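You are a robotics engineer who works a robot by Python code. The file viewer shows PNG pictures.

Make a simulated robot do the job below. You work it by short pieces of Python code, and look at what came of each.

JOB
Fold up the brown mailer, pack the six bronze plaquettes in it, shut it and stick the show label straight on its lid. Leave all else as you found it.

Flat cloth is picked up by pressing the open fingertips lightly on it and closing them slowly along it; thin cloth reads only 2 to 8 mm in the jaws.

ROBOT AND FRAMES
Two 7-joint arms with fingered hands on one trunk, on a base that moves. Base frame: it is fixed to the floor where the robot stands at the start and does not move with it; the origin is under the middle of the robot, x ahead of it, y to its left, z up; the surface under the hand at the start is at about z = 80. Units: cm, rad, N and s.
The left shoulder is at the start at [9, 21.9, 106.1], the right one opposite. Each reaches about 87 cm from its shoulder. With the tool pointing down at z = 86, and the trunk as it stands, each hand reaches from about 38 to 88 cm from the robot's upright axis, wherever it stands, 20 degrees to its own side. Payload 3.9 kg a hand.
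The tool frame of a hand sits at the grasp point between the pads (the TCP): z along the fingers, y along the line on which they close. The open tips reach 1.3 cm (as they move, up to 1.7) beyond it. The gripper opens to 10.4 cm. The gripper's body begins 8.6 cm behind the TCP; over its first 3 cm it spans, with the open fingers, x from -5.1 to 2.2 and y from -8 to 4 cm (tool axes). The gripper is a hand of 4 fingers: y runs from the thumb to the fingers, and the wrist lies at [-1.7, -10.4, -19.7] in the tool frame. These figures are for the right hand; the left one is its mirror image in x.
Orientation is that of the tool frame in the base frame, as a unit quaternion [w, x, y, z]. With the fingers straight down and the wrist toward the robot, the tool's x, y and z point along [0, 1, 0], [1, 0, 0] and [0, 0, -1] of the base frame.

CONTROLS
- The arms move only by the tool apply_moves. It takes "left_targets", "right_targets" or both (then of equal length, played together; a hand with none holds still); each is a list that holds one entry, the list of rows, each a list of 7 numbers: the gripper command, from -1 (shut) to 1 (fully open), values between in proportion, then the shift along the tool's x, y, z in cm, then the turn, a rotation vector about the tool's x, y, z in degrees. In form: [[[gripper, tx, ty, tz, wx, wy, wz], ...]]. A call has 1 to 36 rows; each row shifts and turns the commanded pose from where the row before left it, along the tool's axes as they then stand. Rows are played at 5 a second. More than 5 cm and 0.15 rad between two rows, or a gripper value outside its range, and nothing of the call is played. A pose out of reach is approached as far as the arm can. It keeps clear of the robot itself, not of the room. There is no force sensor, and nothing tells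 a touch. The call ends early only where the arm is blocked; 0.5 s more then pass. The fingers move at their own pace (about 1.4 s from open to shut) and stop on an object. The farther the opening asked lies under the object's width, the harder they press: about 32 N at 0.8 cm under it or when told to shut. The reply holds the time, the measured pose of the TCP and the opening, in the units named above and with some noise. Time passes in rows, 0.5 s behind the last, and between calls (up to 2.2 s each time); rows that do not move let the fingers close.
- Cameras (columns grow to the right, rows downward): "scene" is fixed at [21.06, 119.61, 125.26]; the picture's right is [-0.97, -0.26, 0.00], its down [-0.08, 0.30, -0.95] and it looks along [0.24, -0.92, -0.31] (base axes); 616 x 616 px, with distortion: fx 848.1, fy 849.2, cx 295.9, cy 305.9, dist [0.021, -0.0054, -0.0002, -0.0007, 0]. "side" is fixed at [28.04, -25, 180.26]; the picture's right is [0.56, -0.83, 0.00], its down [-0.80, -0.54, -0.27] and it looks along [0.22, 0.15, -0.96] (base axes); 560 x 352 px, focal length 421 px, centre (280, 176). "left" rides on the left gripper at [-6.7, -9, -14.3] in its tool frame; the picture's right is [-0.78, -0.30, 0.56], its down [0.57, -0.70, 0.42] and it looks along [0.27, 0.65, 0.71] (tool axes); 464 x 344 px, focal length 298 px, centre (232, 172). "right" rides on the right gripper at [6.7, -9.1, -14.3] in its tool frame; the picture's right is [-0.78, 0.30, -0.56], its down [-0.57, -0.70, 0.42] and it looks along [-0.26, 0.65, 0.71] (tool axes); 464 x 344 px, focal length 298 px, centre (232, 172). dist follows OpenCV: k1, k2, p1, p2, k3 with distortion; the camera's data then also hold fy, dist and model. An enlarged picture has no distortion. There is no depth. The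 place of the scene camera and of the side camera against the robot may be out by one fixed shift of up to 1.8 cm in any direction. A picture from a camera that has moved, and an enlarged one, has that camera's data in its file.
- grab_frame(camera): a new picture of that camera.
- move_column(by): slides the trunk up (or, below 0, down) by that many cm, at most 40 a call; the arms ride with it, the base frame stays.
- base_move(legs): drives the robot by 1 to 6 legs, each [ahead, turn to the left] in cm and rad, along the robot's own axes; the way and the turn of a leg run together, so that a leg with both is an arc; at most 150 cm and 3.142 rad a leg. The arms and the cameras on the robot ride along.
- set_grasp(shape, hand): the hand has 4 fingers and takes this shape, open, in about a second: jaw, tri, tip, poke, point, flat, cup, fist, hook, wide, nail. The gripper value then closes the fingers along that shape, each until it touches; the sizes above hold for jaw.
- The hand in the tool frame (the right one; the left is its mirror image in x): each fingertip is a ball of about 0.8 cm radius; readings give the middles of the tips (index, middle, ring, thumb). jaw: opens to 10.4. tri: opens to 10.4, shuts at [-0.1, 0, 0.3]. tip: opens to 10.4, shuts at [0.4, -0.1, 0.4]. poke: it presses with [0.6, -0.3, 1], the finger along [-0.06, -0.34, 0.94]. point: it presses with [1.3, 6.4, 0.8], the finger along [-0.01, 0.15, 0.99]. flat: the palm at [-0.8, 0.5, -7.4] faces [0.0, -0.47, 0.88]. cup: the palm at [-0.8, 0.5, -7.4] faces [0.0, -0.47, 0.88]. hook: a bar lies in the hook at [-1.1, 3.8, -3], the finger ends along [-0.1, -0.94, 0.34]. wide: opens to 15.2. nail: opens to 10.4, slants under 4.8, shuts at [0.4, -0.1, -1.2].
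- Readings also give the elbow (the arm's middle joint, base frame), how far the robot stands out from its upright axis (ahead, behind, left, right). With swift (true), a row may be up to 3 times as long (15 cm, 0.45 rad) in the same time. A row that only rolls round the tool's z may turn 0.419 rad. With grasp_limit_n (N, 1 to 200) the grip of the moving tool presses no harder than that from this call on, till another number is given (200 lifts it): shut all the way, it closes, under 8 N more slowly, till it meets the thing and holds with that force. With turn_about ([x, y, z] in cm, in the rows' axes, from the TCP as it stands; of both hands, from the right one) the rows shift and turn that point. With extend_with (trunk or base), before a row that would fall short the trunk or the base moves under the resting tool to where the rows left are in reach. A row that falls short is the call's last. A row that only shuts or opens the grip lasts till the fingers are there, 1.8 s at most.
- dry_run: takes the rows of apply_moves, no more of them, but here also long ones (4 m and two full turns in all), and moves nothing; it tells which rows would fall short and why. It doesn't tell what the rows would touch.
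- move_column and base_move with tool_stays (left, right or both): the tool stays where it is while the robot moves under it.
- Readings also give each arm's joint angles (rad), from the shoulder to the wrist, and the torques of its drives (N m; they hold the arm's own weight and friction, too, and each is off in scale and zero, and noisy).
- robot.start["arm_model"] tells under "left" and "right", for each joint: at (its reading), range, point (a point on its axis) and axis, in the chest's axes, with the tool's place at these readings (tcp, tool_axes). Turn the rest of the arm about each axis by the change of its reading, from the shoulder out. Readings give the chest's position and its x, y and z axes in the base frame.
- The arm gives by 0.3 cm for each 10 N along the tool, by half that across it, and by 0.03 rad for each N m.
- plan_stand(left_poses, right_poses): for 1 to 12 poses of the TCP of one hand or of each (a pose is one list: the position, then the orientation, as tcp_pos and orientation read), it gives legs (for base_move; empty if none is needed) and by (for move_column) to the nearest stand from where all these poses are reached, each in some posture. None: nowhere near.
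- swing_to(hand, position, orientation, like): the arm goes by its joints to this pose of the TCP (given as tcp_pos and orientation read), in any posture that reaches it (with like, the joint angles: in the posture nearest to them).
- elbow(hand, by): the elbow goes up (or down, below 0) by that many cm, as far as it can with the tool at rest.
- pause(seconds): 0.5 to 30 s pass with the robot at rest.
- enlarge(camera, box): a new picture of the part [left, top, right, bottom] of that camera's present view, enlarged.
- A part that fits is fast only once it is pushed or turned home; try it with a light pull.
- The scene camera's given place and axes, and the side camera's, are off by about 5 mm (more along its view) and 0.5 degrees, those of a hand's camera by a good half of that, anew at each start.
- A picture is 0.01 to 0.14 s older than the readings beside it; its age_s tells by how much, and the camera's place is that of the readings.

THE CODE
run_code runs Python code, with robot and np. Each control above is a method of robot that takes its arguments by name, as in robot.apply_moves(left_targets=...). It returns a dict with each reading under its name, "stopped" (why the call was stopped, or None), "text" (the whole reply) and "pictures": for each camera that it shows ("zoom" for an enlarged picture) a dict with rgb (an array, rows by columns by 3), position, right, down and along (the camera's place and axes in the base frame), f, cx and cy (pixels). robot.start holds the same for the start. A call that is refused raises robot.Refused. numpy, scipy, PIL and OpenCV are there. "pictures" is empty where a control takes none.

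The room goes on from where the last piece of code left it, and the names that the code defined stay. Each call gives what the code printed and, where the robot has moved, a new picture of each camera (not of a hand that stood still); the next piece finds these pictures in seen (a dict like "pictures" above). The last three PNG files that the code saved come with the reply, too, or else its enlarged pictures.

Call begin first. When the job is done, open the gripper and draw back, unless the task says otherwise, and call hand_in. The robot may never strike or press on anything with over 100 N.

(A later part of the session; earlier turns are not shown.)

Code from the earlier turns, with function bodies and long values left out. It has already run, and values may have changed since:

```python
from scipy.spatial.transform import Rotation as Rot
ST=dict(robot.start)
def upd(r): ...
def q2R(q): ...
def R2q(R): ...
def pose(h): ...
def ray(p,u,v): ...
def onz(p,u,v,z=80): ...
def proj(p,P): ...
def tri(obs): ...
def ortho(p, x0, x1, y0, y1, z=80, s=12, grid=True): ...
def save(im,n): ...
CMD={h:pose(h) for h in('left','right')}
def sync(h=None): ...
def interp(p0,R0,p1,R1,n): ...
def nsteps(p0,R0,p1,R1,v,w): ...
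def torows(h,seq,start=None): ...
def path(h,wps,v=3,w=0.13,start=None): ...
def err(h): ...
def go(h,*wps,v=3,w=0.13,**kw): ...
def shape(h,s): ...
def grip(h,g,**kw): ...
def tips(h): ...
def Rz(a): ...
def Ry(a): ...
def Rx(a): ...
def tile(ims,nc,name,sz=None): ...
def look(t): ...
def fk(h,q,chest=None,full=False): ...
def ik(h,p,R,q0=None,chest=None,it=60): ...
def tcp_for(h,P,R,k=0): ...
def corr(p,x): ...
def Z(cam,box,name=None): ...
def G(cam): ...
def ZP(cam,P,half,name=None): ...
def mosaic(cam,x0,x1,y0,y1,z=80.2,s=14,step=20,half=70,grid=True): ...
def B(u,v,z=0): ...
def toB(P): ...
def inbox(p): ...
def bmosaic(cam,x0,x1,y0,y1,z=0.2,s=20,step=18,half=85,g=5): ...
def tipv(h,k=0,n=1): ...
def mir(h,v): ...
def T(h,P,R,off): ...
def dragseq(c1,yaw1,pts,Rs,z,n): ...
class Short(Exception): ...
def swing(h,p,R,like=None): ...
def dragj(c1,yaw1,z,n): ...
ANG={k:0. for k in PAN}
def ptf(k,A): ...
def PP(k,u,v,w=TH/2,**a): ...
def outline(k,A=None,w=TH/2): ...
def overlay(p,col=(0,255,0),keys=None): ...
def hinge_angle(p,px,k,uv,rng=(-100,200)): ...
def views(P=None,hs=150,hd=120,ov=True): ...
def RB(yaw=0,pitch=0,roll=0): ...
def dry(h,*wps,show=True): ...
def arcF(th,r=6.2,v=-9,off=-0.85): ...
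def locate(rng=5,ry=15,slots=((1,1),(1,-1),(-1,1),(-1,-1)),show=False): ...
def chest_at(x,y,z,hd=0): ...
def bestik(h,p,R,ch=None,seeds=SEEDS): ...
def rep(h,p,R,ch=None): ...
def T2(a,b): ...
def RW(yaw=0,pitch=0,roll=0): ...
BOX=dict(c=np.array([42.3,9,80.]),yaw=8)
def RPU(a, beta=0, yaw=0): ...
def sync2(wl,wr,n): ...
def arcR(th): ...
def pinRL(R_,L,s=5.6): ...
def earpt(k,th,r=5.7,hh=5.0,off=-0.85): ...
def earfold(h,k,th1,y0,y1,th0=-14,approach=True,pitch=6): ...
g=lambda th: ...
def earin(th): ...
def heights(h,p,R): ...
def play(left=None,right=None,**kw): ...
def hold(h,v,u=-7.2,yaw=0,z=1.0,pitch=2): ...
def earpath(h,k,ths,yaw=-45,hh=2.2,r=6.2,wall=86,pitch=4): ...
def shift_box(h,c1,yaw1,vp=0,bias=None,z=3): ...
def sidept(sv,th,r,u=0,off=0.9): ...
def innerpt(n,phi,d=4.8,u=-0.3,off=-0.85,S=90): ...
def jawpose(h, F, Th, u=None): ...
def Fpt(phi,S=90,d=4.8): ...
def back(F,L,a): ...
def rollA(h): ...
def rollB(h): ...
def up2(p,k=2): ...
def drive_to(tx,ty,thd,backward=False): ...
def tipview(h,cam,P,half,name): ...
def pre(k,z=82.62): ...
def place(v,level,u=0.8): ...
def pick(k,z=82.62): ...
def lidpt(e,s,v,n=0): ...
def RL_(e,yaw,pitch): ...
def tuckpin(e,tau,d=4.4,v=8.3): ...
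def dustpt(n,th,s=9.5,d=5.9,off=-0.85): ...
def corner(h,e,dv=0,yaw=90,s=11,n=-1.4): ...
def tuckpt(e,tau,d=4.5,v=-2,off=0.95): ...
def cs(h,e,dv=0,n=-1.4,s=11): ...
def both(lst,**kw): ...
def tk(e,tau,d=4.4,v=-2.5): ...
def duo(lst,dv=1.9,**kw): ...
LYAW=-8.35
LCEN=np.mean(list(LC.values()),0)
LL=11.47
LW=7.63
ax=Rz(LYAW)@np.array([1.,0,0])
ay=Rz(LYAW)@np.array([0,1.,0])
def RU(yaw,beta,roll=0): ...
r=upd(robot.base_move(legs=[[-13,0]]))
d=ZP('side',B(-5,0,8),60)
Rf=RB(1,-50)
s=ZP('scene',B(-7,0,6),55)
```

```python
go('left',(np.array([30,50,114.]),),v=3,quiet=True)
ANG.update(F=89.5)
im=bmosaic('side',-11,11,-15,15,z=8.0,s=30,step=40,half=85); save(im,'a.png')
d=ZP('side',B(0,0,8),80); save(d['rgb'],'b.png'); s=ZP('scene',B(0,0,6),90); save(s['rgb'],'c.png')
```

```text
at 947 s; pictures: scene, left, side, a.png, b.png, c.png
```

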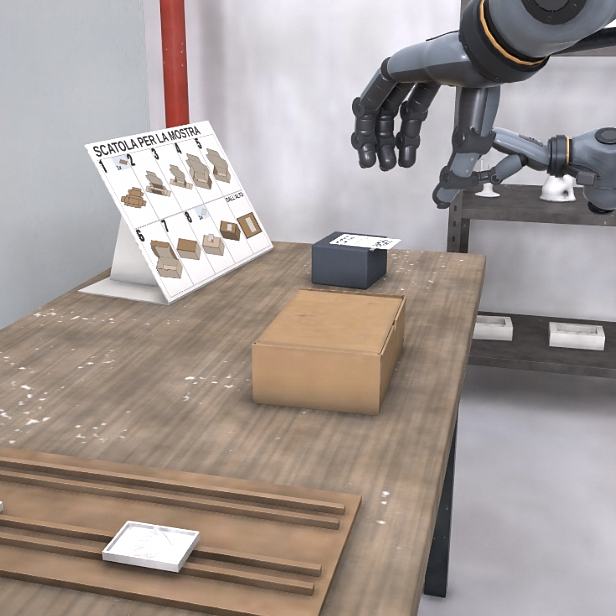

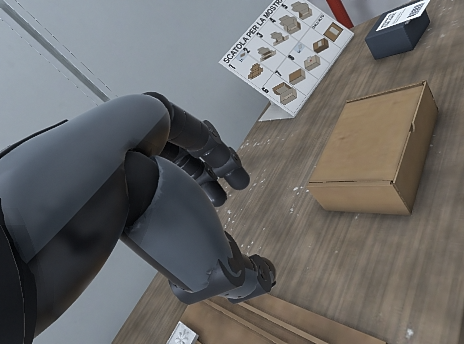

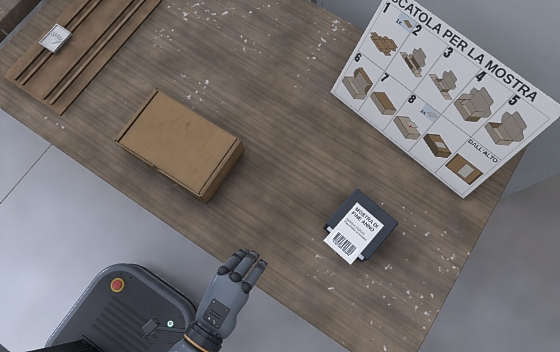

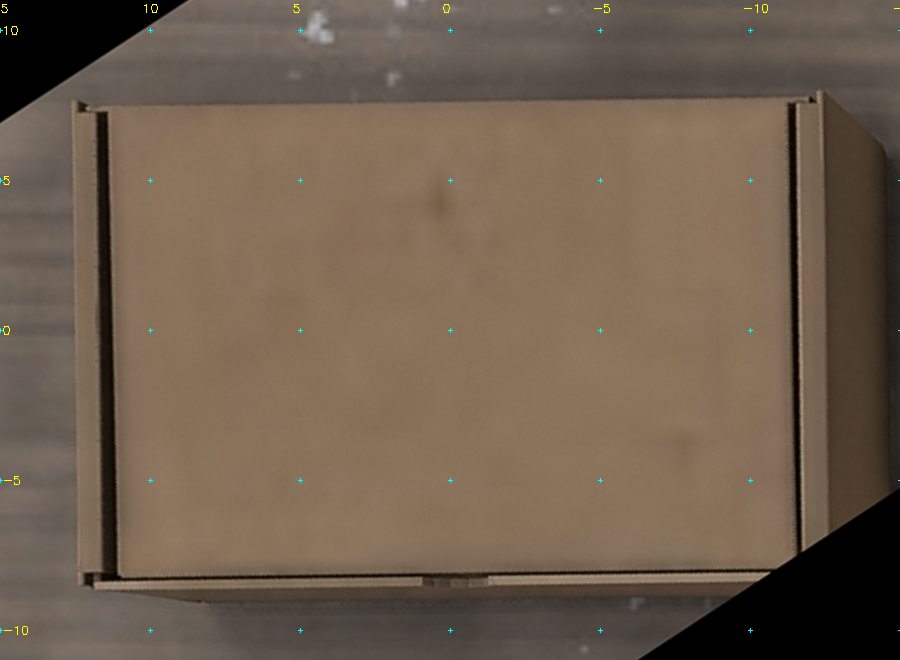

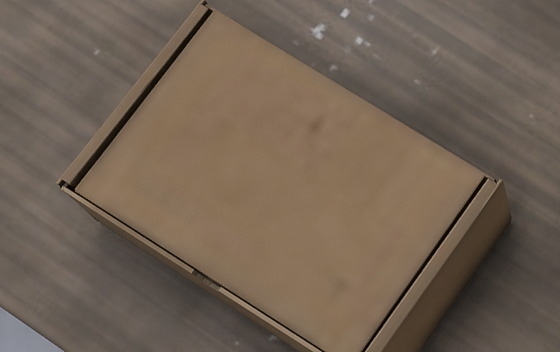

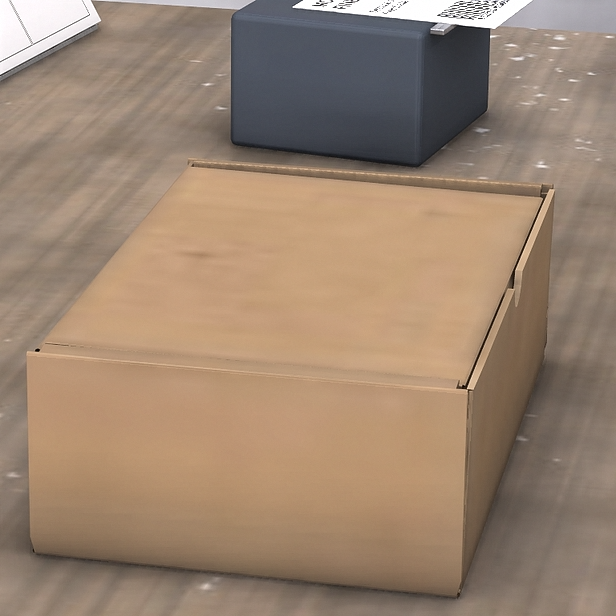

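```python
BOX['c']=B(-0.26,-0.03,0); BOX['yaw']=0.92; print(BOX)
Rk=RU(LYAW,0)
Ppick=LCEN-ax*(LL/2-0.85)-ay*0.4
pre=Ppick-ax*10+np.array([0,0,14])
r0=ik('right',pre,Rk,[0.15,1.3,-0.85,1.75,-0.25,-0.5,-1.4]); print(r0[:4])
swing('right',pre,Rk,like=r0[0])
grip('right',-0.5)
go('right',(Ppick-ax*7+np.array([0,0,3]),Rk),(Ppick-ax*3.2,Rk),v=2)
print(tips('right').round(2), ST['right_elbow'])
s=ZP('scene',Ppick,53,'a.png'); d=ZP('side',Ppick,60,'b.png')
```

```text
{'c': array([44.59, 14.27, 80.  ]), 'yaw': 0.92}
(array([ 0.06,  2.2 , -0.94,  2.29, -0.55, -0.5 , -0.56]), np.float64(2.3832327871173822e-14), np.float64(1.9336114780249045e-14), np.float64(0.2203020576900081))
right swing None [ 0.09 -0.04 -0.  ] [-0.16  0.18  0.26] [0.042, 2.21, -0.92, 2.293, -0.552, -0.499, -0.559]
right tcp [ 34.15 -29.24 101.39] err [ 0.1  -0.05 -0.01] [0.01 0.11 0.09] w 2.51 j [ 0.04  2.21 -0.92  2.29 -0.55 -0.5  -0.56]
right tcp [ 40.83 -30.16  87.41] err [0.06 0.01 0.01] [0.01 0.11 0.09] w 2.59 j [ 0.1   1.48 -0.95  1.84 -0.42 -0.51 -1.11]
[[ 41.09 -31.09  85.43]
 [ 41.43 -29.13  85.27]
 [ 41.24 -27.08  85.35]
 [ 41.09 -30.23  89.6 ]] [-3.96, -37.13, 118.0]
at 953 s; pictures: scene, right, side, a.png, b.png
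```

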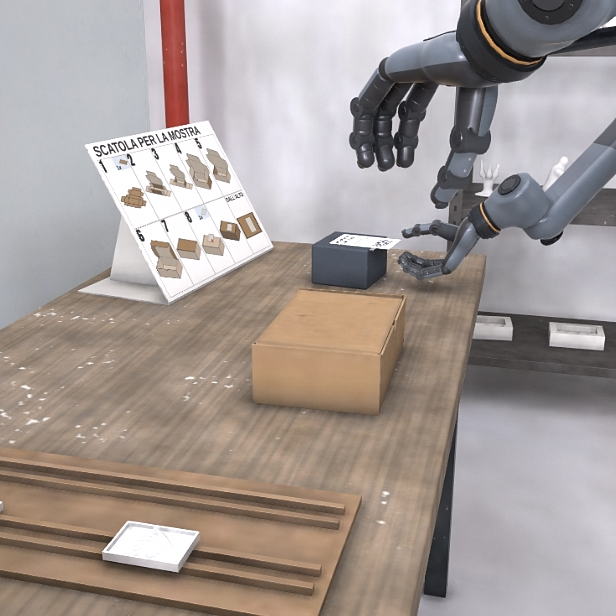

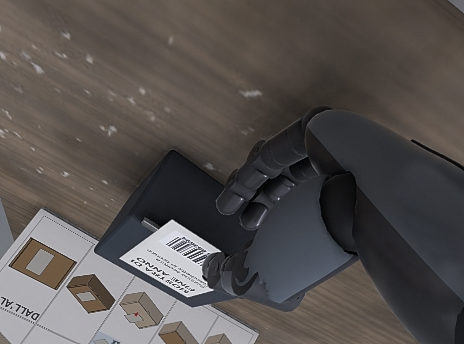

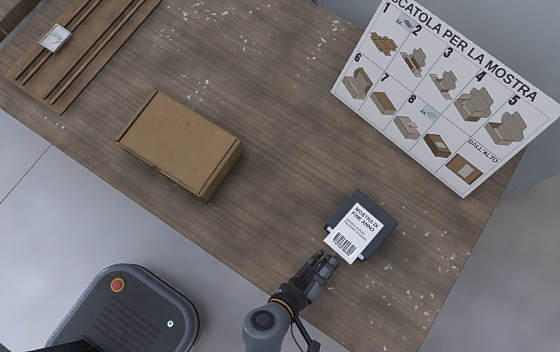

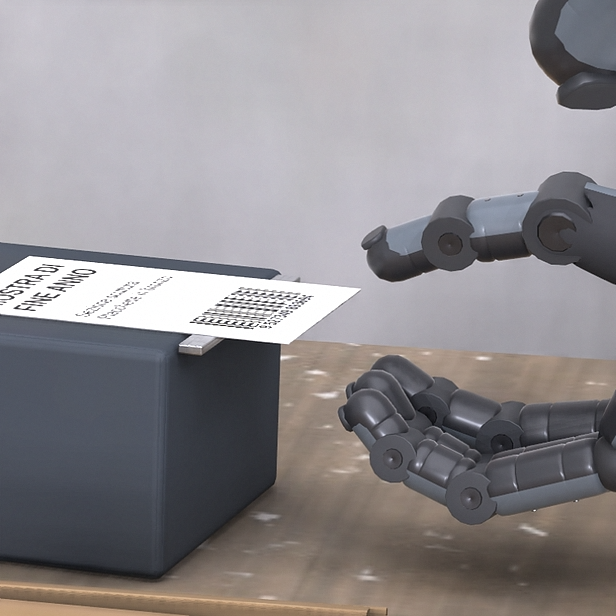

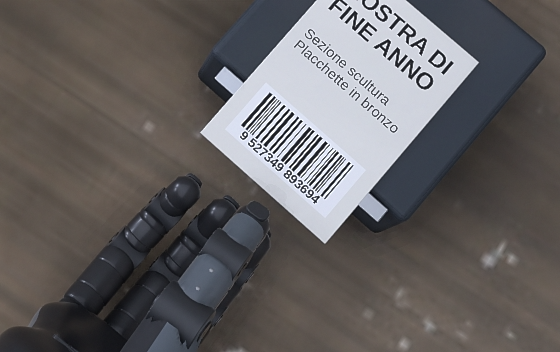

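```python
go('right',(Ppick,Rk),v=0.7)
grip('right',-0.8)
print(tips('right').round(2))
s=tipview('right','scene',Ppick,53,'a.png'); d=tipview('right','side',Ppick+ax*3,60,'b.png')
```

```text
right tcp [ 43.96 -30.61  87.45] err [0.02 0.03 0.05] [-0.04  0.18  0.15] w 2.59 j [ 0.21  1.43 -0.99  1.76 -0.33 -0.48 -1.2 ]
right tcp [ 43.96 -30.61  87.43] err [0.02 0.03 0.03] [0.02 0.23 0.1 ] w 1.06 j [ 0.21  1.43 -0.99  1.76 -0.33 -0.48 -1.2 ]
[[ 44.1  -31.42  86.23]
 [ 44.54 -29.6   86.07]
 [ 44.38 -27.47  85.91]
 [ 44.25 -30.64  88.69]]
at 956 s; pictures: scene, right, side, a.png, b.png
```

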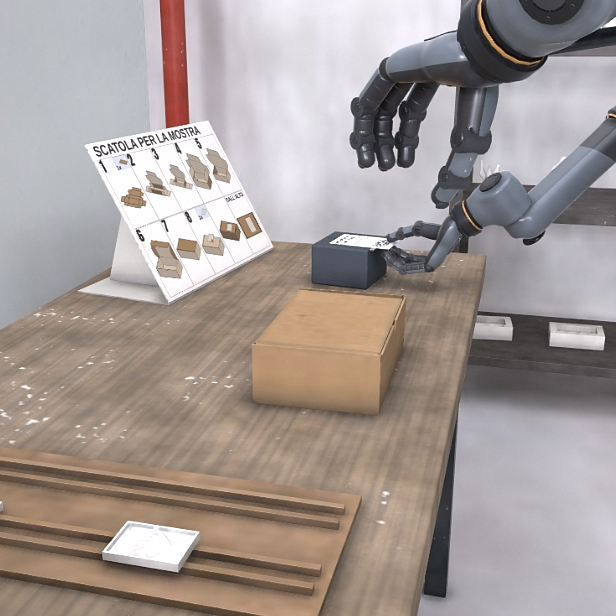

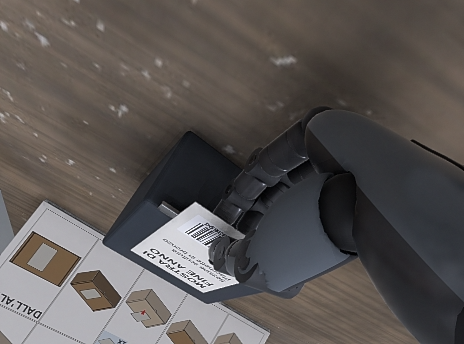

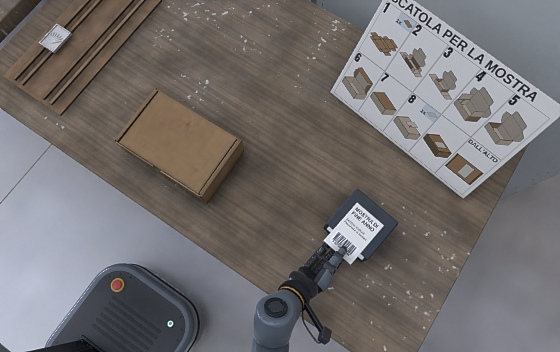

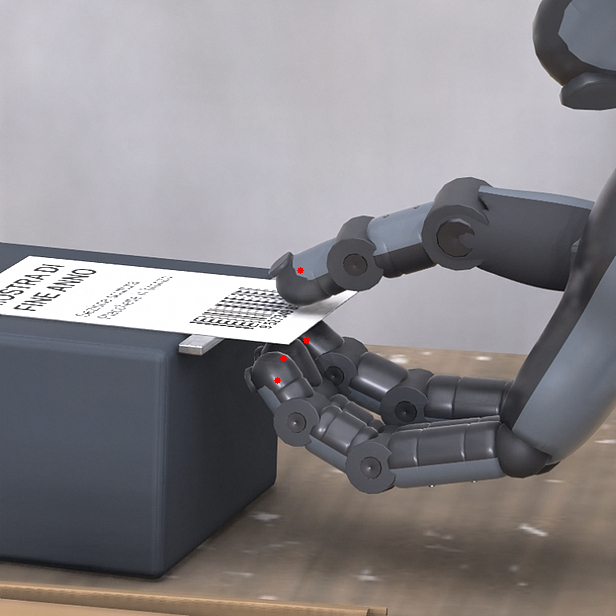

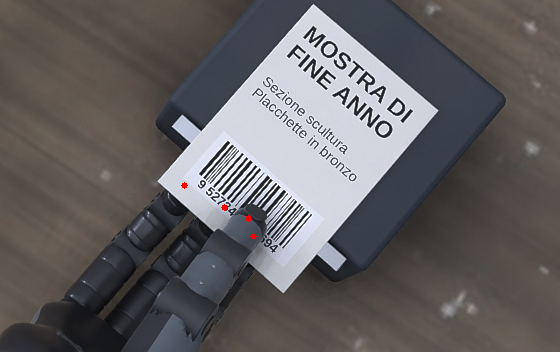

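```python
Ppick=Ppick+np.array([0,0,0.1])
go('right',(Ppick,Rk),quiet=True)
grip('right',-1)
print(np.array(ST['right_fingertips']).round(2))
s=ZP('scene',Ppick+ax*3,53,'a.png'); d=ZP('side',Ppick+ax*3,60,'b.png')
```

```text
right tcp [ 43.92 -30.59  87.65] err [-0.02  0.05  0.15] [ 0.01  0.11 -0.02] w 0.0 j [ 0.21  1.43 -0.99  1.76 -0.33 -0.48 -1.2 ]
[[ 0.69  0.51  0.41]
 [-1.14  0.44  0.33]
 [-3.05  0.35  0.11]
 [-0.01 -0.73  0.27]]
at 957 s; pictures: scene, right, side, a.png, b.png
```

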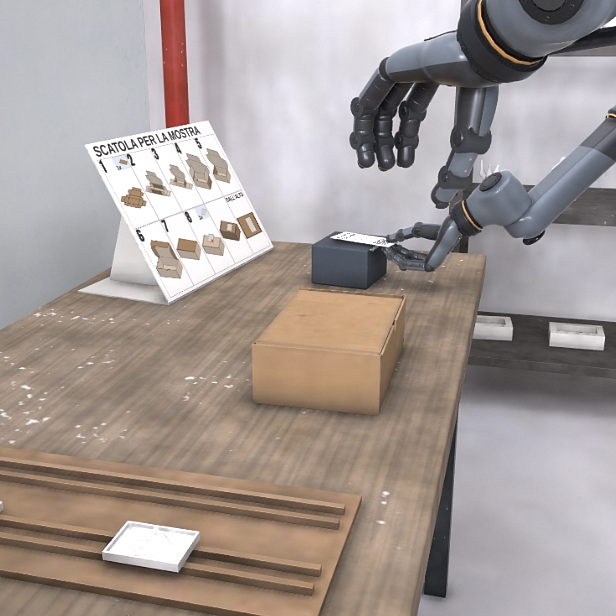

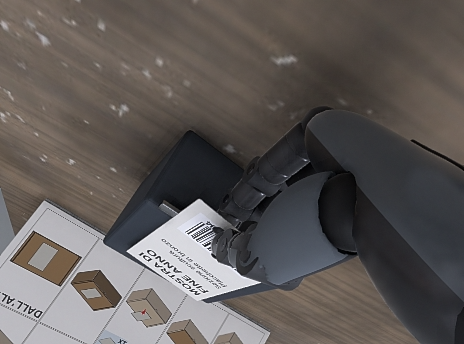

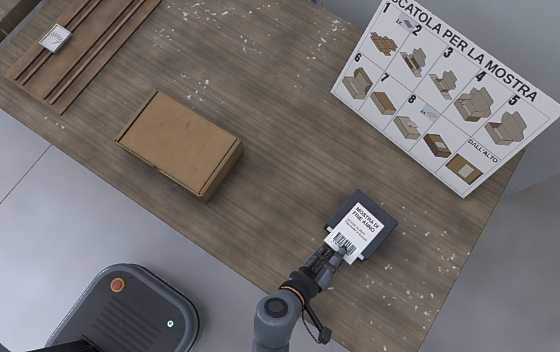

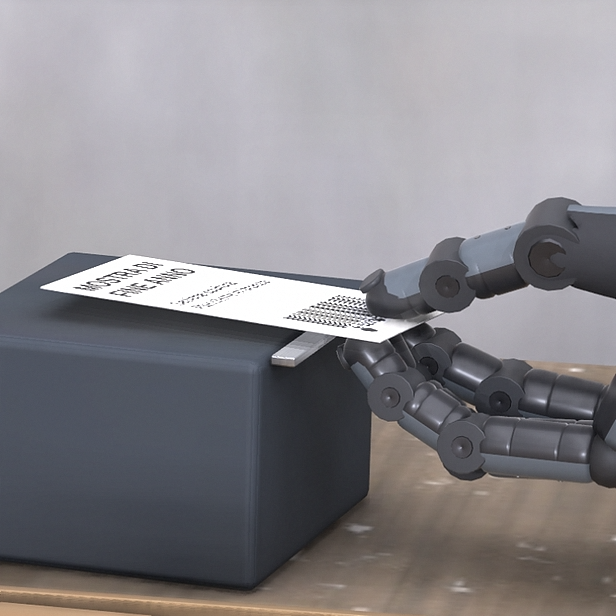

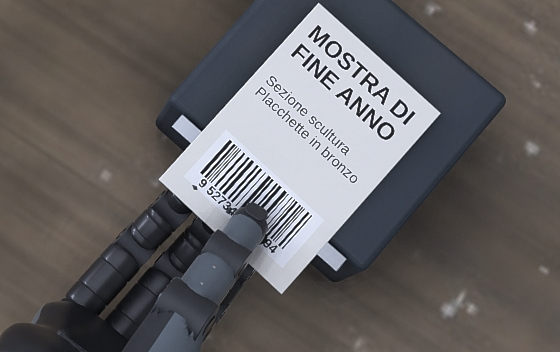

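```python
go('right',(Ppick+np.array([0,0,1.5]),Rk),v=0.5,quiet=True)
go('right',(Ppick+np.array([0,0,8]),Rk),v=1.2)
P=Ppick+np.array([0,0,8])+ax*4.5
s=ZP('scene',P,53,'a.png'); d=ZP('side',P,60,'b.png'); PH=pose('right')
```

```text
right tcp [ 43.92 -30.76  95.53] err [-0.02 -0.12  0.03] [0.02 0.23 0.1 ] w 0.0 j [ 0.28  1.67 -0.99  1.97 -0.12 -0.5  -1.25]
at 960 s; pictures: scene, right, side, a.png, b.png
```

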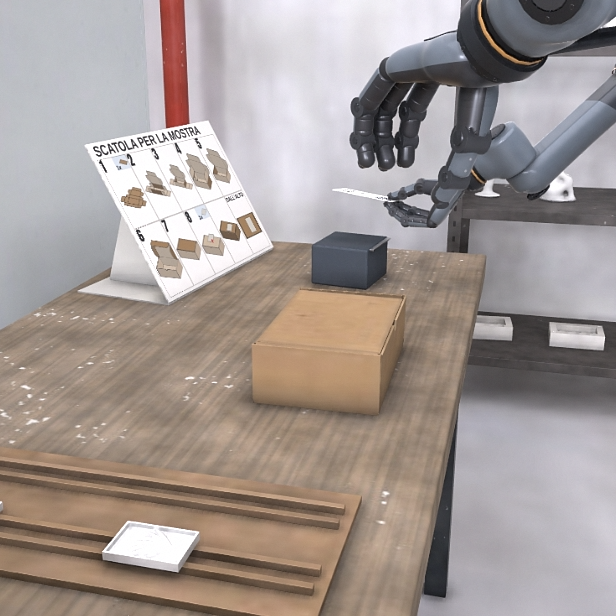

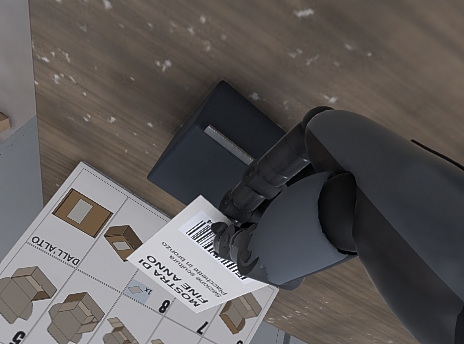

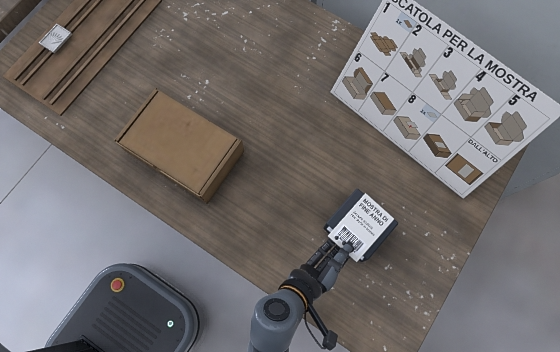

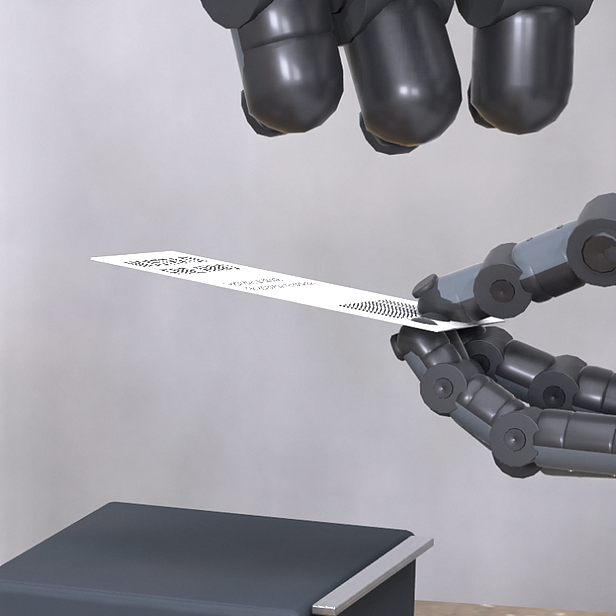

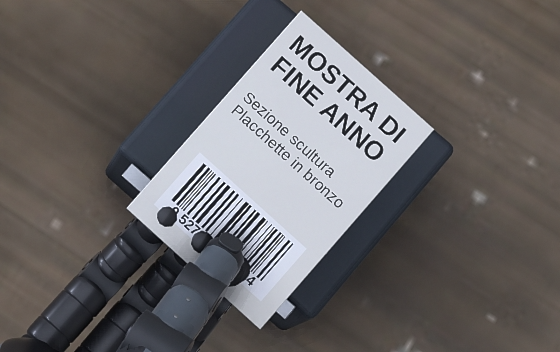

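```python
print(np.array(ST['right_fingertips']).round(2))
play(right=[(CMD['right'][0],CMD['right'][1],-1)]*4,grasp_limit_n=6)
print(np.array(ST['right_fingertips']).round(2))
s=ZP('scene',P,53,'a.png'); d=ZP('side',P,60,'b.png'); PH=pose('right')
```

```text
[[ 0.69  0.51  0.41]
 [-1.13  0.31  0.2 ]
 [-2.84  0.05 -0.04]
 [-0.05 -0.66  0.2 ]]
right tcp [ 43.96 -30.76  95.5 ] err [ 0.02 -0.12 -0.  ] [0.01 0.11 0.09] w 0.0 j [ 0.28  1.67 -0.99  1.97 -0.12 -0.5  -1.25]
[[ 0.71  0.38  0.41]
 [-1.14  0.39  0.26]
 [-3.02  0.13  0.08]
 [ 0.   -0.76  0.3 ]]
at 961 s; pictures: scene, side, a.png, b.png
```

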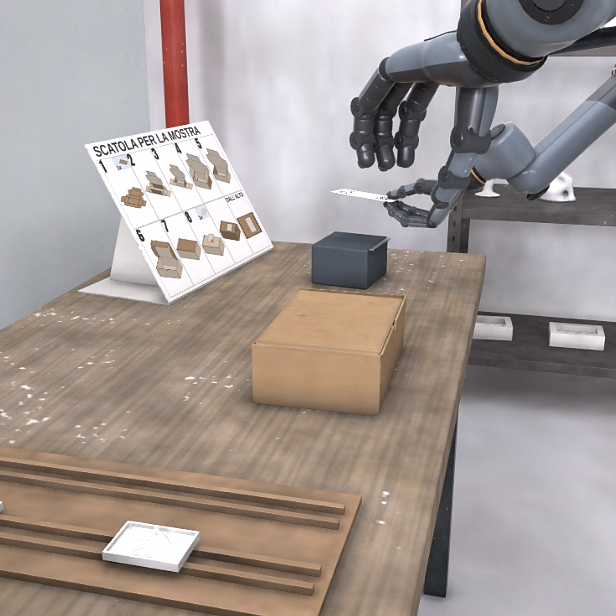

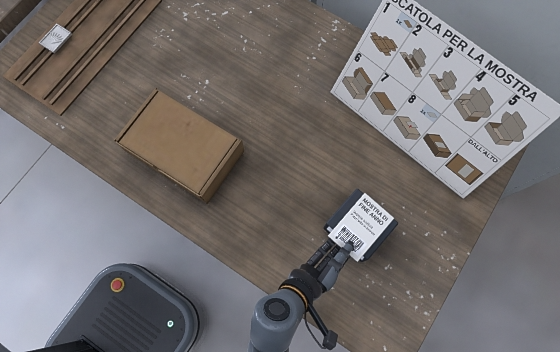

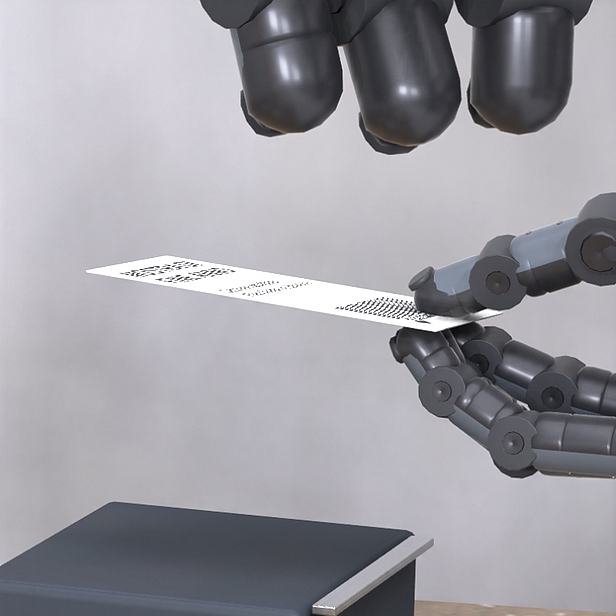

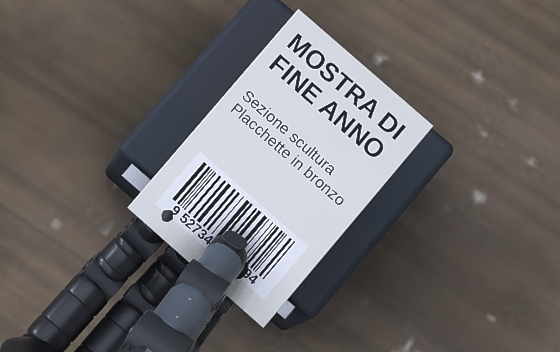

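```python
from scipy.optimize import least_squares
LP={'farL':(LL/2,LW/2,0),'farR':(LL/2,-LW/2,0),'nearR':(-LL/2,-LW/2,0),'nearL':(-LL/2,LW/2,0)}
def fitlabel(obs,p0,R0_):
    def f(x):
        R=Rot.from_rotvec(x[3:]).as_matrix()@R0_; o=[]
        for pic,n,u,v in obs: o+=list(proj(pic,x[:3]+R@np.array(LP[n]))[0]-[u,v])
        return o
    r=least_squares(f,np.r_[p0,0,0,0]); R=Rot.from_rotvec(r.x[3:]).as_matrix()@R0_
    print('res',np.round(r.fun,1)); print('c',r.x[:3].round(2),'yaw,pitch,roll',Rot.from_matrix(R).as_euler('ZYX',degrees=True).round(2))
    return r.x[:3],R
cL,RLb=fitlabel([(s,'farL',86,271),(s,'farR',170,255),(s,'nearL',437,331),(d,'farL',299,9),(d,'farR',433,125),(d,'nearR',264,328),(d,'nearL',129,209)],P,Rz(LYAW))
pH,RH=CMD['right']
Lin=(RH.T@(cL-pH),RH.T@RLb); print(Lin)
def hand_for(cl,Rl):
    R=Rl@Lin[1].T; return cl-R@Lin[0],R
ZL=7.95
def lab(tilt,h=0.0,du=0,dv=0,dyaw=0):
    Rl=Rz(BOX['yaw']+dyaw)@Ry(tilt); e=B(LL/2+du,dv,ZL+h)
    return hand_for(e-Rl@np.array([LL/2,0,0]),Rl)
q=ST['right_joint angles']
for wp in (lab(0,10,-6,-30),lab(10,6,-3,-15),lab(20,4),lab(20,0)):
    r=ik('right',*wp,q); q=r[0]; print(wp[0].round(1),r[0].round(2),round(r[1],1),round(r[3],2))
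for yaw in(-80,-65):
  print(rep('left',B(5.1,0,9),RB(yaw,-25)), ik('left',B(5.1,0,9),RB(yaw,-25))[:4])
```

```text
res [ 2.4  0.7  0.2  0.5  3.1  0.4  1.3 -1.9  2.3 -0.8  0.4 -1.7 -0.4 -3.2]
c [ 48.74 -31.    96.05] yaw,pitch,roll [-8.41 -5.18  5.95]
(array([-0.34, -0.55,  4.81]), array([[ 0.  , -0.99,  0.1 ],
       [-0.09, -0.1 , -0.99],
       [ 1.  , -0.01, -0.09]]))
[ 34.2 -16.3  97.9] [ 0.11  1.74 -0.89  2.49 -0.06 -0.88 -1.48] 0.0 0.02
[37.2 -1.2 95.7] [ 0.55  1.04 -1.12  2.37  0.24 -1.48 -1.79] 0.0 0.14
[40.4 13.8 95.5] [ 1.31  0.68 -1.55  2.04  0.81 -1.45 -1.46] 0.0 0.47
[40.4 13.8 91.5] [ 1.31  0.64 -1.65  1.98  0.75 -1.36 -1.41] 0.0 0.53
l q=[ 0.72  0.42 -0.51  1.26  1.6  -1.05 -1.07] e=0.0,0 m=0.82 (array([ 0.74,  0.46, -0.57,  1.26,  1.65, -1.01, -1.07]), np.float64(2.8916994303251375e-14), np.float64(2.4146575068937202e-14), np.float64(0.8601117789356875))
l q=[ 0.64  0.57 -0.7   1.51  1.41 -0.7  -0.65] e=0.0,0 m=0.97 (array([ 0.67,  0.6 , -0.74,  1.52,  1.45, -0.66, -0.65]), np.float64(4.469223435922176e-14), np.float64(1.00186251777037e-14), np.float64(0.9970327038385438))
at 961 s; pictures: none, as the robot has not moved
```

```python
wps=[lab(3,9,3,-30),lab(12,6,2,-15),lab(20,3)]
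dry('right',*wps)
go('right',*wps,v=2,w=0.08)
P=B(0,0,12)
s=ZP('scene',P,70,'a.png'); d=ZP('side',P,65,'b.png')
pH,RH=CMD['right']; c_=pH+RH@Lin[0]; R_=RH@Lin[1]
for n in LP: print(n,proj(s,c_+R_@np.array(LP[n])).round(),proj(d,c_+R_@np.array(LP[n])).round())
```

```text
every row is in reach
right fingertips at the last pose, as now bent (base frame): [[40.6, 13.1, 94.0], [40.4, 14.9, 93.9], [40.2, 16.8, 94.1], [41.0, 13.9, 95.1]]
right tcp [40.54 13.77 94.46] err [ 0.17 -0.08 -0.03] [-0.21 -0.46 -0.22] w 0.0 j [ 0.97  0.57 -1.29  1.99  0.57 -1.63 -1.67]
farL [[ 97. 369.]] [[294.  66.]]
farR [[157. 297.]] [[410. 137.]]
nearR [[497. 198.]] [[269. 276.]]
nearL [[457. 266.]] [[147. 199.]]
at 966 s; pictures: scene, right, side, a.png, b.png
```

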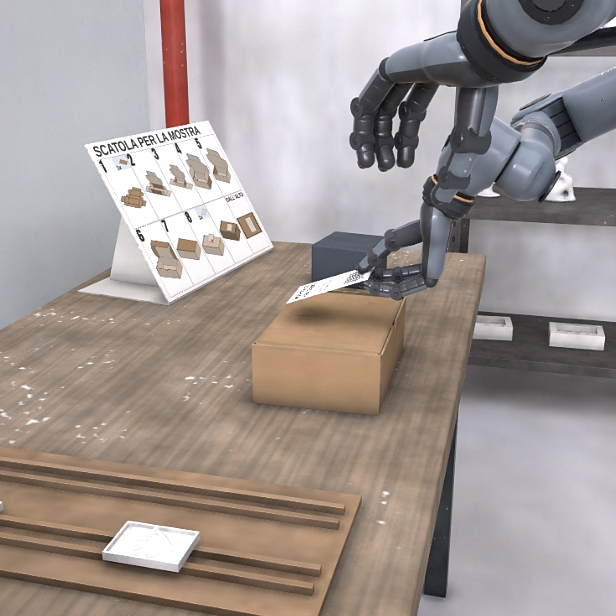

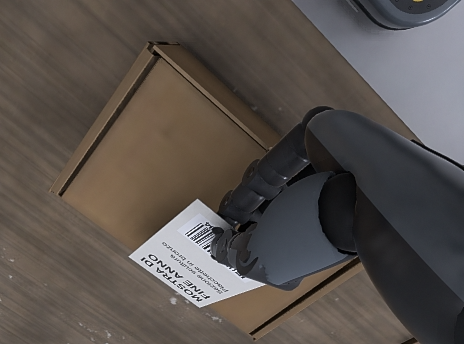

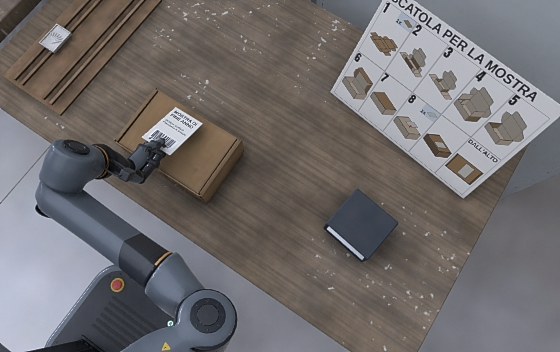

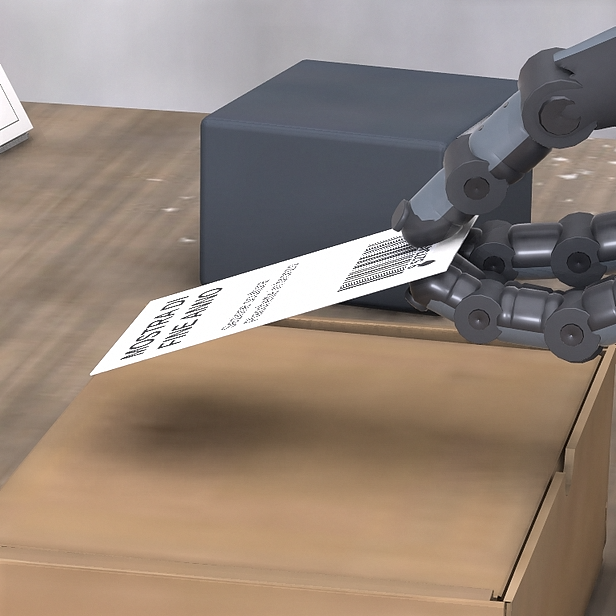

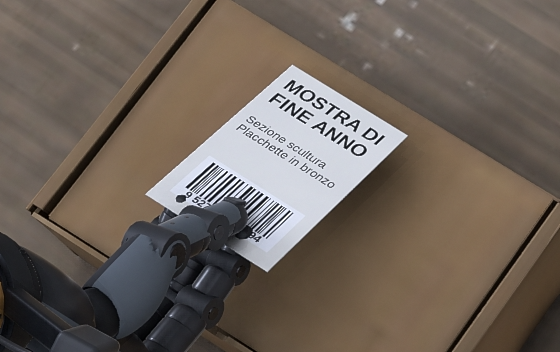

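```python
cL,RLb=fitlabel([(s,'farL',90,375),(s,'farR',149,302),(s,'nearL',447,269),(d,'farL',292,64),(d,'farR',408,135),(d,'nearR',267,273),(d,'nearL',145,194)],c_,R_)
print([toB(cL+RLb@np.array(LP[n])).round(2) for n in LP])
Lin=(RH.T@(cL-pH),RH.T@RLb); print(Lin)
shape('left','poke'); print(np.array(ST['left_fingertips']).round(2))
go('right',lab(20,0.6),v=0.8)
P=B(0,0,10)
s=ZP('scene',P,70,'a.png'); d=ZP('side',P,65,'b.png')
pH,RH=CMD['right']; c_=pH+RH@Lin[0]; R_=RH@Lin[1]
for n in LP: print(n,proj(s,c_+R_@np.array(LP[n])).round(),proj(d,c_+R_@np.array(LP[n])).round())
```

```text
res [-0.3 -0.2  1.8  0.7  1.6  0.4  0.8 -1.1  0.4 -1.2  0.5 -2.   0.7 -0.6]
c [45.11 14.52 92.83] yaw,pitch,roll [ 0.84 20.41  0.05]
[array([ 5.9 ,  4.05, 10.83]), array([ 5.89, -3.58, 10.83]), array([-4.86, -3.57, 14.83]), array([-4.85,  4.06, 14.83])]
(array([-0.58, -0.58,  5.  ]), array([[ 0.  , -0.99,  0.1 ],
       [-0.08, -0.1 , -0.99],
       [ 1.  , -0.01, -0.08]]))
[[-0.7   0.42  0.38]
 [ 1.05 -0.26 -4.3 ]
 [ 3.03 -0.72 -4.99]
 [-1.43 -0.02 -3.45]]
right tcp [40.29 13.49 92.1 ] err [ 0.1  -0.11 -0.04] [-0.15  0.2  -0.21] w 0.0 j [ 0.94  0.57 -1.33  1.97  0.53 -1.59 -1.66]
farL [[ 98. 379.]] [[296.  70.]]
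farR [[158. 303.]] [[410. 140.]]
nearR [[495. 207.]] [[272. 277.]]
nearL [[455. 279.]] [[153. 201.]]
at 969 s; pictures: scene, right, left, side, a.png, b.png
```

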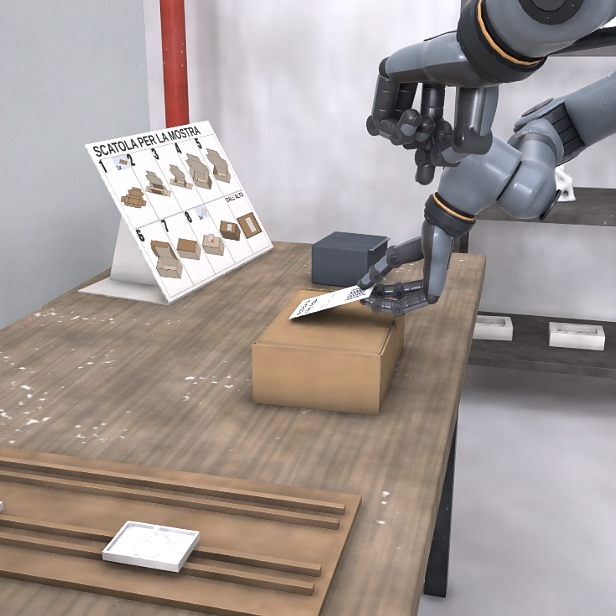

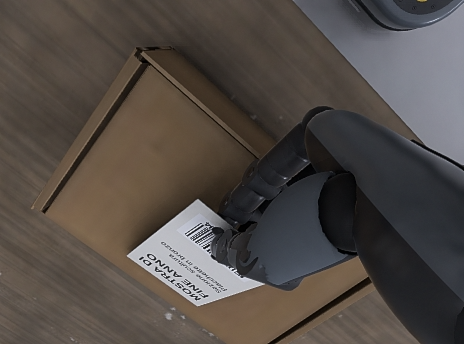

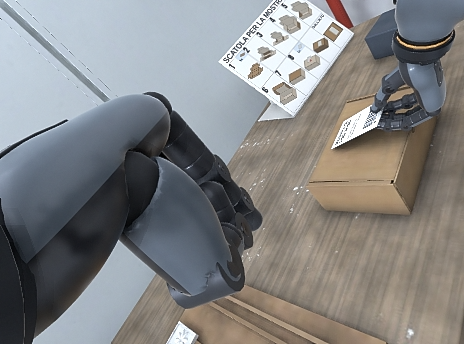

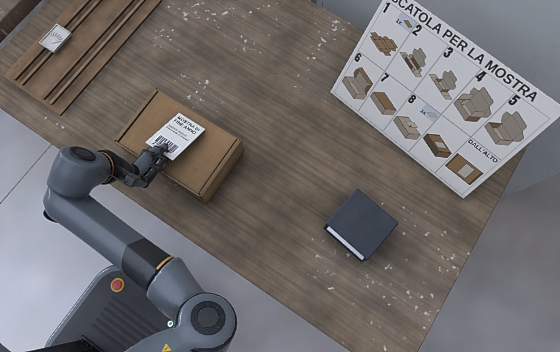

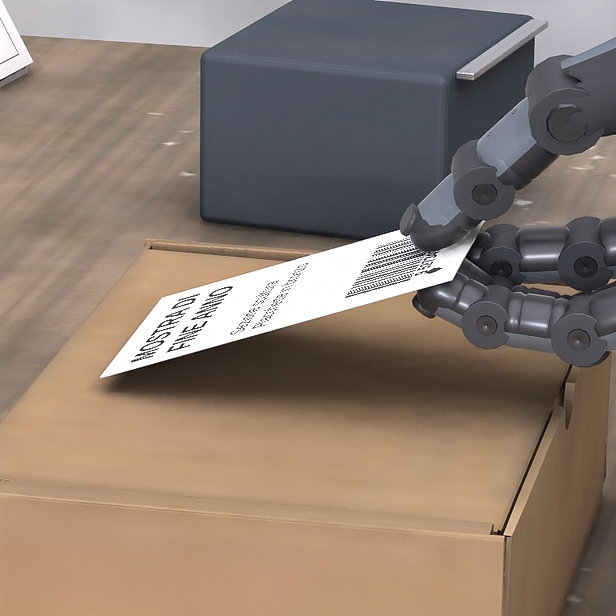

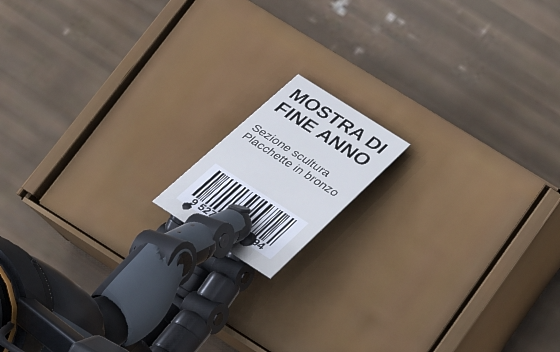

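```python
cL,RLb=fitlabel([(s,'farL',100,378),(s,'farR',162,298),(s,'nearL',450,282),(d,'farL',298,73),(d,'farR',412,144),(d,'nearR',271,279),(d,'nearL',152,201)],c_,R_)
print([toB(cL+RLb@np.array(LP[n])).round(2) for n in LP])
Lin=(RH.T@(cL-pH),RH.T@RLb)
PK=np.array([0.7,0.42,0.38])
Rpk=RB(-72,-22)
def pk(u,v,z): return (T('left',B(u,v,z),Rpk,PK),Rpk)
dry('left',pk(0,22,24),pk(5.3,6,15),pk(5.3,0,12))
go('left',pk(0,24,24),pk(5.3,6,15),pk(5.3,0,11.5),v=2.5)
print(np.array([toB(t) for t in tips('left')]).round(2),ST['left_elbow'])
s=tipview('left','scene',P,80,'a.png'); d=tipview('left','side',P,65,'b.png')
```

```text
res [-1.5  0.3  0.8  0.7  3.2 -0.3  2.3 -0.7 -0.1 -0.9 -0.9 -1.4  1.1 -0.9]
c [44.9  14.17 90.52] yaw,pitch,roll [-0.62 20.   -1.14]
[array([5.78, 3.56, 8.48]), array([ 5.62, -4.06,  8.63]), array([-5.15, -3.77, 12.55]), array([-5.  ,  3.85, 12.41])]
every row is in reach
left fingertips at the last pose, as now bent (base frame): [[49.7, 14.8, 91.9], [50.8, 17.3, 96.3], [52.4, 18.6, 96.9], [49.1, 16.6, 95.8]]
left tcp [50.24 15.05 91.75] err [-0.14 -0.03  0.06] [-0.1   0.04  0.07] w 0.03 j [ 0.72  0.55 -0.62  1.44  1.51 -0.91 -0.77]
[[ 5.05  0.43 11.46]
 [ 6.1   2.98 15.92]
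 [ 7.72  4.14 16.49]
 [ 4.49  2.3  15.28]] [14.47, 46.91, 106.1]
at 974 s; pictures: scene, left, side, a.png, b.png
```

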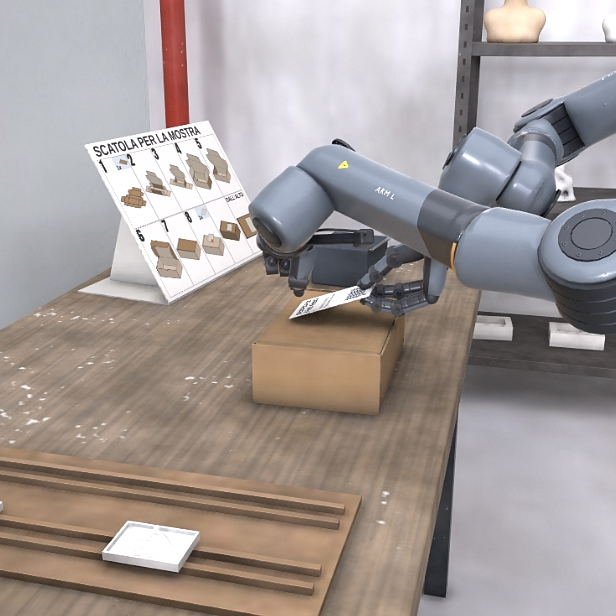

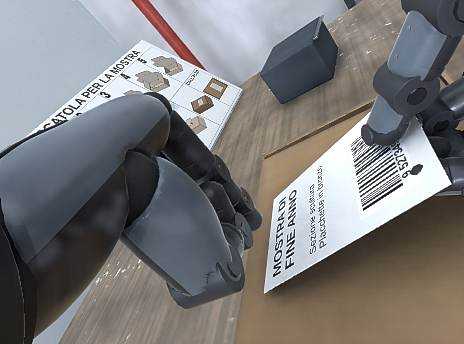

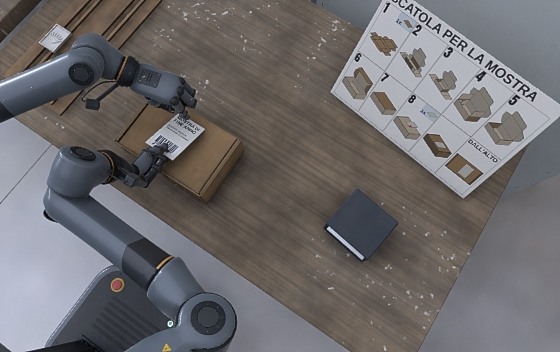

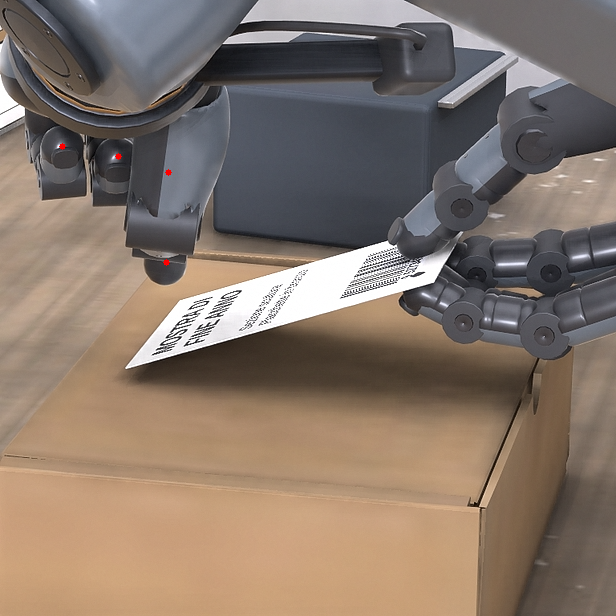

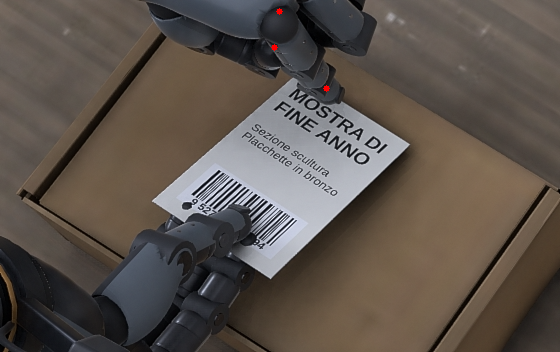

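```python
from scipy.ndimage import map_coordinates
def edgefit(pics,c0,R0_,fixed=None,rng=9):
    names=list(LP); obs=[]
    for pic in pics:
        g=pic['rgb'][...,2].astype(float)
        cor=np.array([proj(pic,c0+R0_@np.array(LP[n]))[0] for n in names]); cen=cor.mean(0)
        for i in range(4):
            a,b=cor[i],cor[(i+1)%4]; t=(b-a)/np.linalg.norm(b-a); nn=np.array([t[1],-t[0]])
            if nn@((a+b)/2-cen)<0: nn=-nn
            for f in np.linspace(.06,.94,18):
                q=a+(b-a)*f; ss=np.arange(-rng,rng+.01,.25); pts=q+ss[:,None]*nn
                pr=map_coordinates(g,[pts[:,1]-.5,pts[:,0]-.5],order=1); gr=np.convolve(-np.gradient(pr),np.ones(5)/5,'same'); k=gr[3:-3].argmax()+3
                if pr[max(k-10,0)]>140 and pr[min(k+10,len(pr)-1)]<135 and pr[max(k-10,0)]-pr[min(k+10,len(pr)-1)]>55: obs.append((pic,i,pts[k]))
    def pose_(x):
        if fixed is not None: return np.r_[x[:2],fixed],Rz(np.degrees(x[5]))@R0_
        return x[:3],Rot.from_rotvec(x[3:6]).as_matrix()@R0_
    def f(x):
        c,R=pose_(x); o=[]; C={}
        for pic in pics: C[id(pic)]=np.array([proj(pic,c+R@(np.array(LP[n])*[1+x[6]/LL,1+x[6]/LW,1]))[0] for n in names])
        for pic,i,q in obs:
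            a,b=C[id(pic)][i],C[id(pic)][(i+1)%4]; t=(b-a)/np.linalg.norm(b-a); o.append((q-a)@np.array([t[1],-t[0]]))
        return o
    r=least_squares(f,np.r_[c0,0,0,0,0],loss='soft_l1',f_scale=.5); c,R=pose_(r.x)
    print('n',[sum(o[0] is p for o in obs) for p in pics],'med',np.median(np.abs(r.fun)).round(2),'grow',r.x[6].round(2),'c',toB(c).round(2),'yaw,pitch,roll',(Rot.from_matrix(R).as_euler('ZYX',degrees=True)-[BOX['yaw'],0,0]).round(2))
    print([toB(c+R@np.array(LP[n])).round(2).tolist() for n in LP])
    return c,R
cL,RLb=edgefit([s,d],cL,RLb)
Lin=(RH.T@(cL-pH),RH.T@RLb)
go('right',lab(20,0.35),v=0.5)
pH,RH=CMD['right']; c_=pH+RH@Lin[0]; R_=RH@Lin[1]
s=ZP('scene',P,70,'a.png'); d=ZP('side',P,60,'b.png')
cL,RLb=edgefit([s,d],c_,R_)
```

```text
n [57, 56] med 0.26 grow 0.04 c [ 0.31 -0.12 10.56] yaw,pitch,roll [-1.25 20.32 -0.8 ]
[[5.75, 3.57, 8.52], [5.62, -4.05, 8.62], [-5.13, -3.82, 12.6], [-5.0, 3.81, 12.5]]
right tcp [40.24 13.58 91.84] err [ 0.02 -0.04  0.03] [-0.   -0.11  0.17] w 0.0 j [ 0.93  0.58 -1.33  1.97  0.52 -1.56 -1.67]
n [57, 57] med 0.25 grow 0.04 c [ 0.32  0.09 10.25] yaw,pitch,roll [ 0.24 19.99  0.05]
[[5.69, 3.92, 8.3], [5.72, -3.71, 8.29], [-5.06, -3.75, 12.21], [-5.09, 3.88, 12.22]]
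at 974 s; pictures: scene, right, side, a.png, b.png
```

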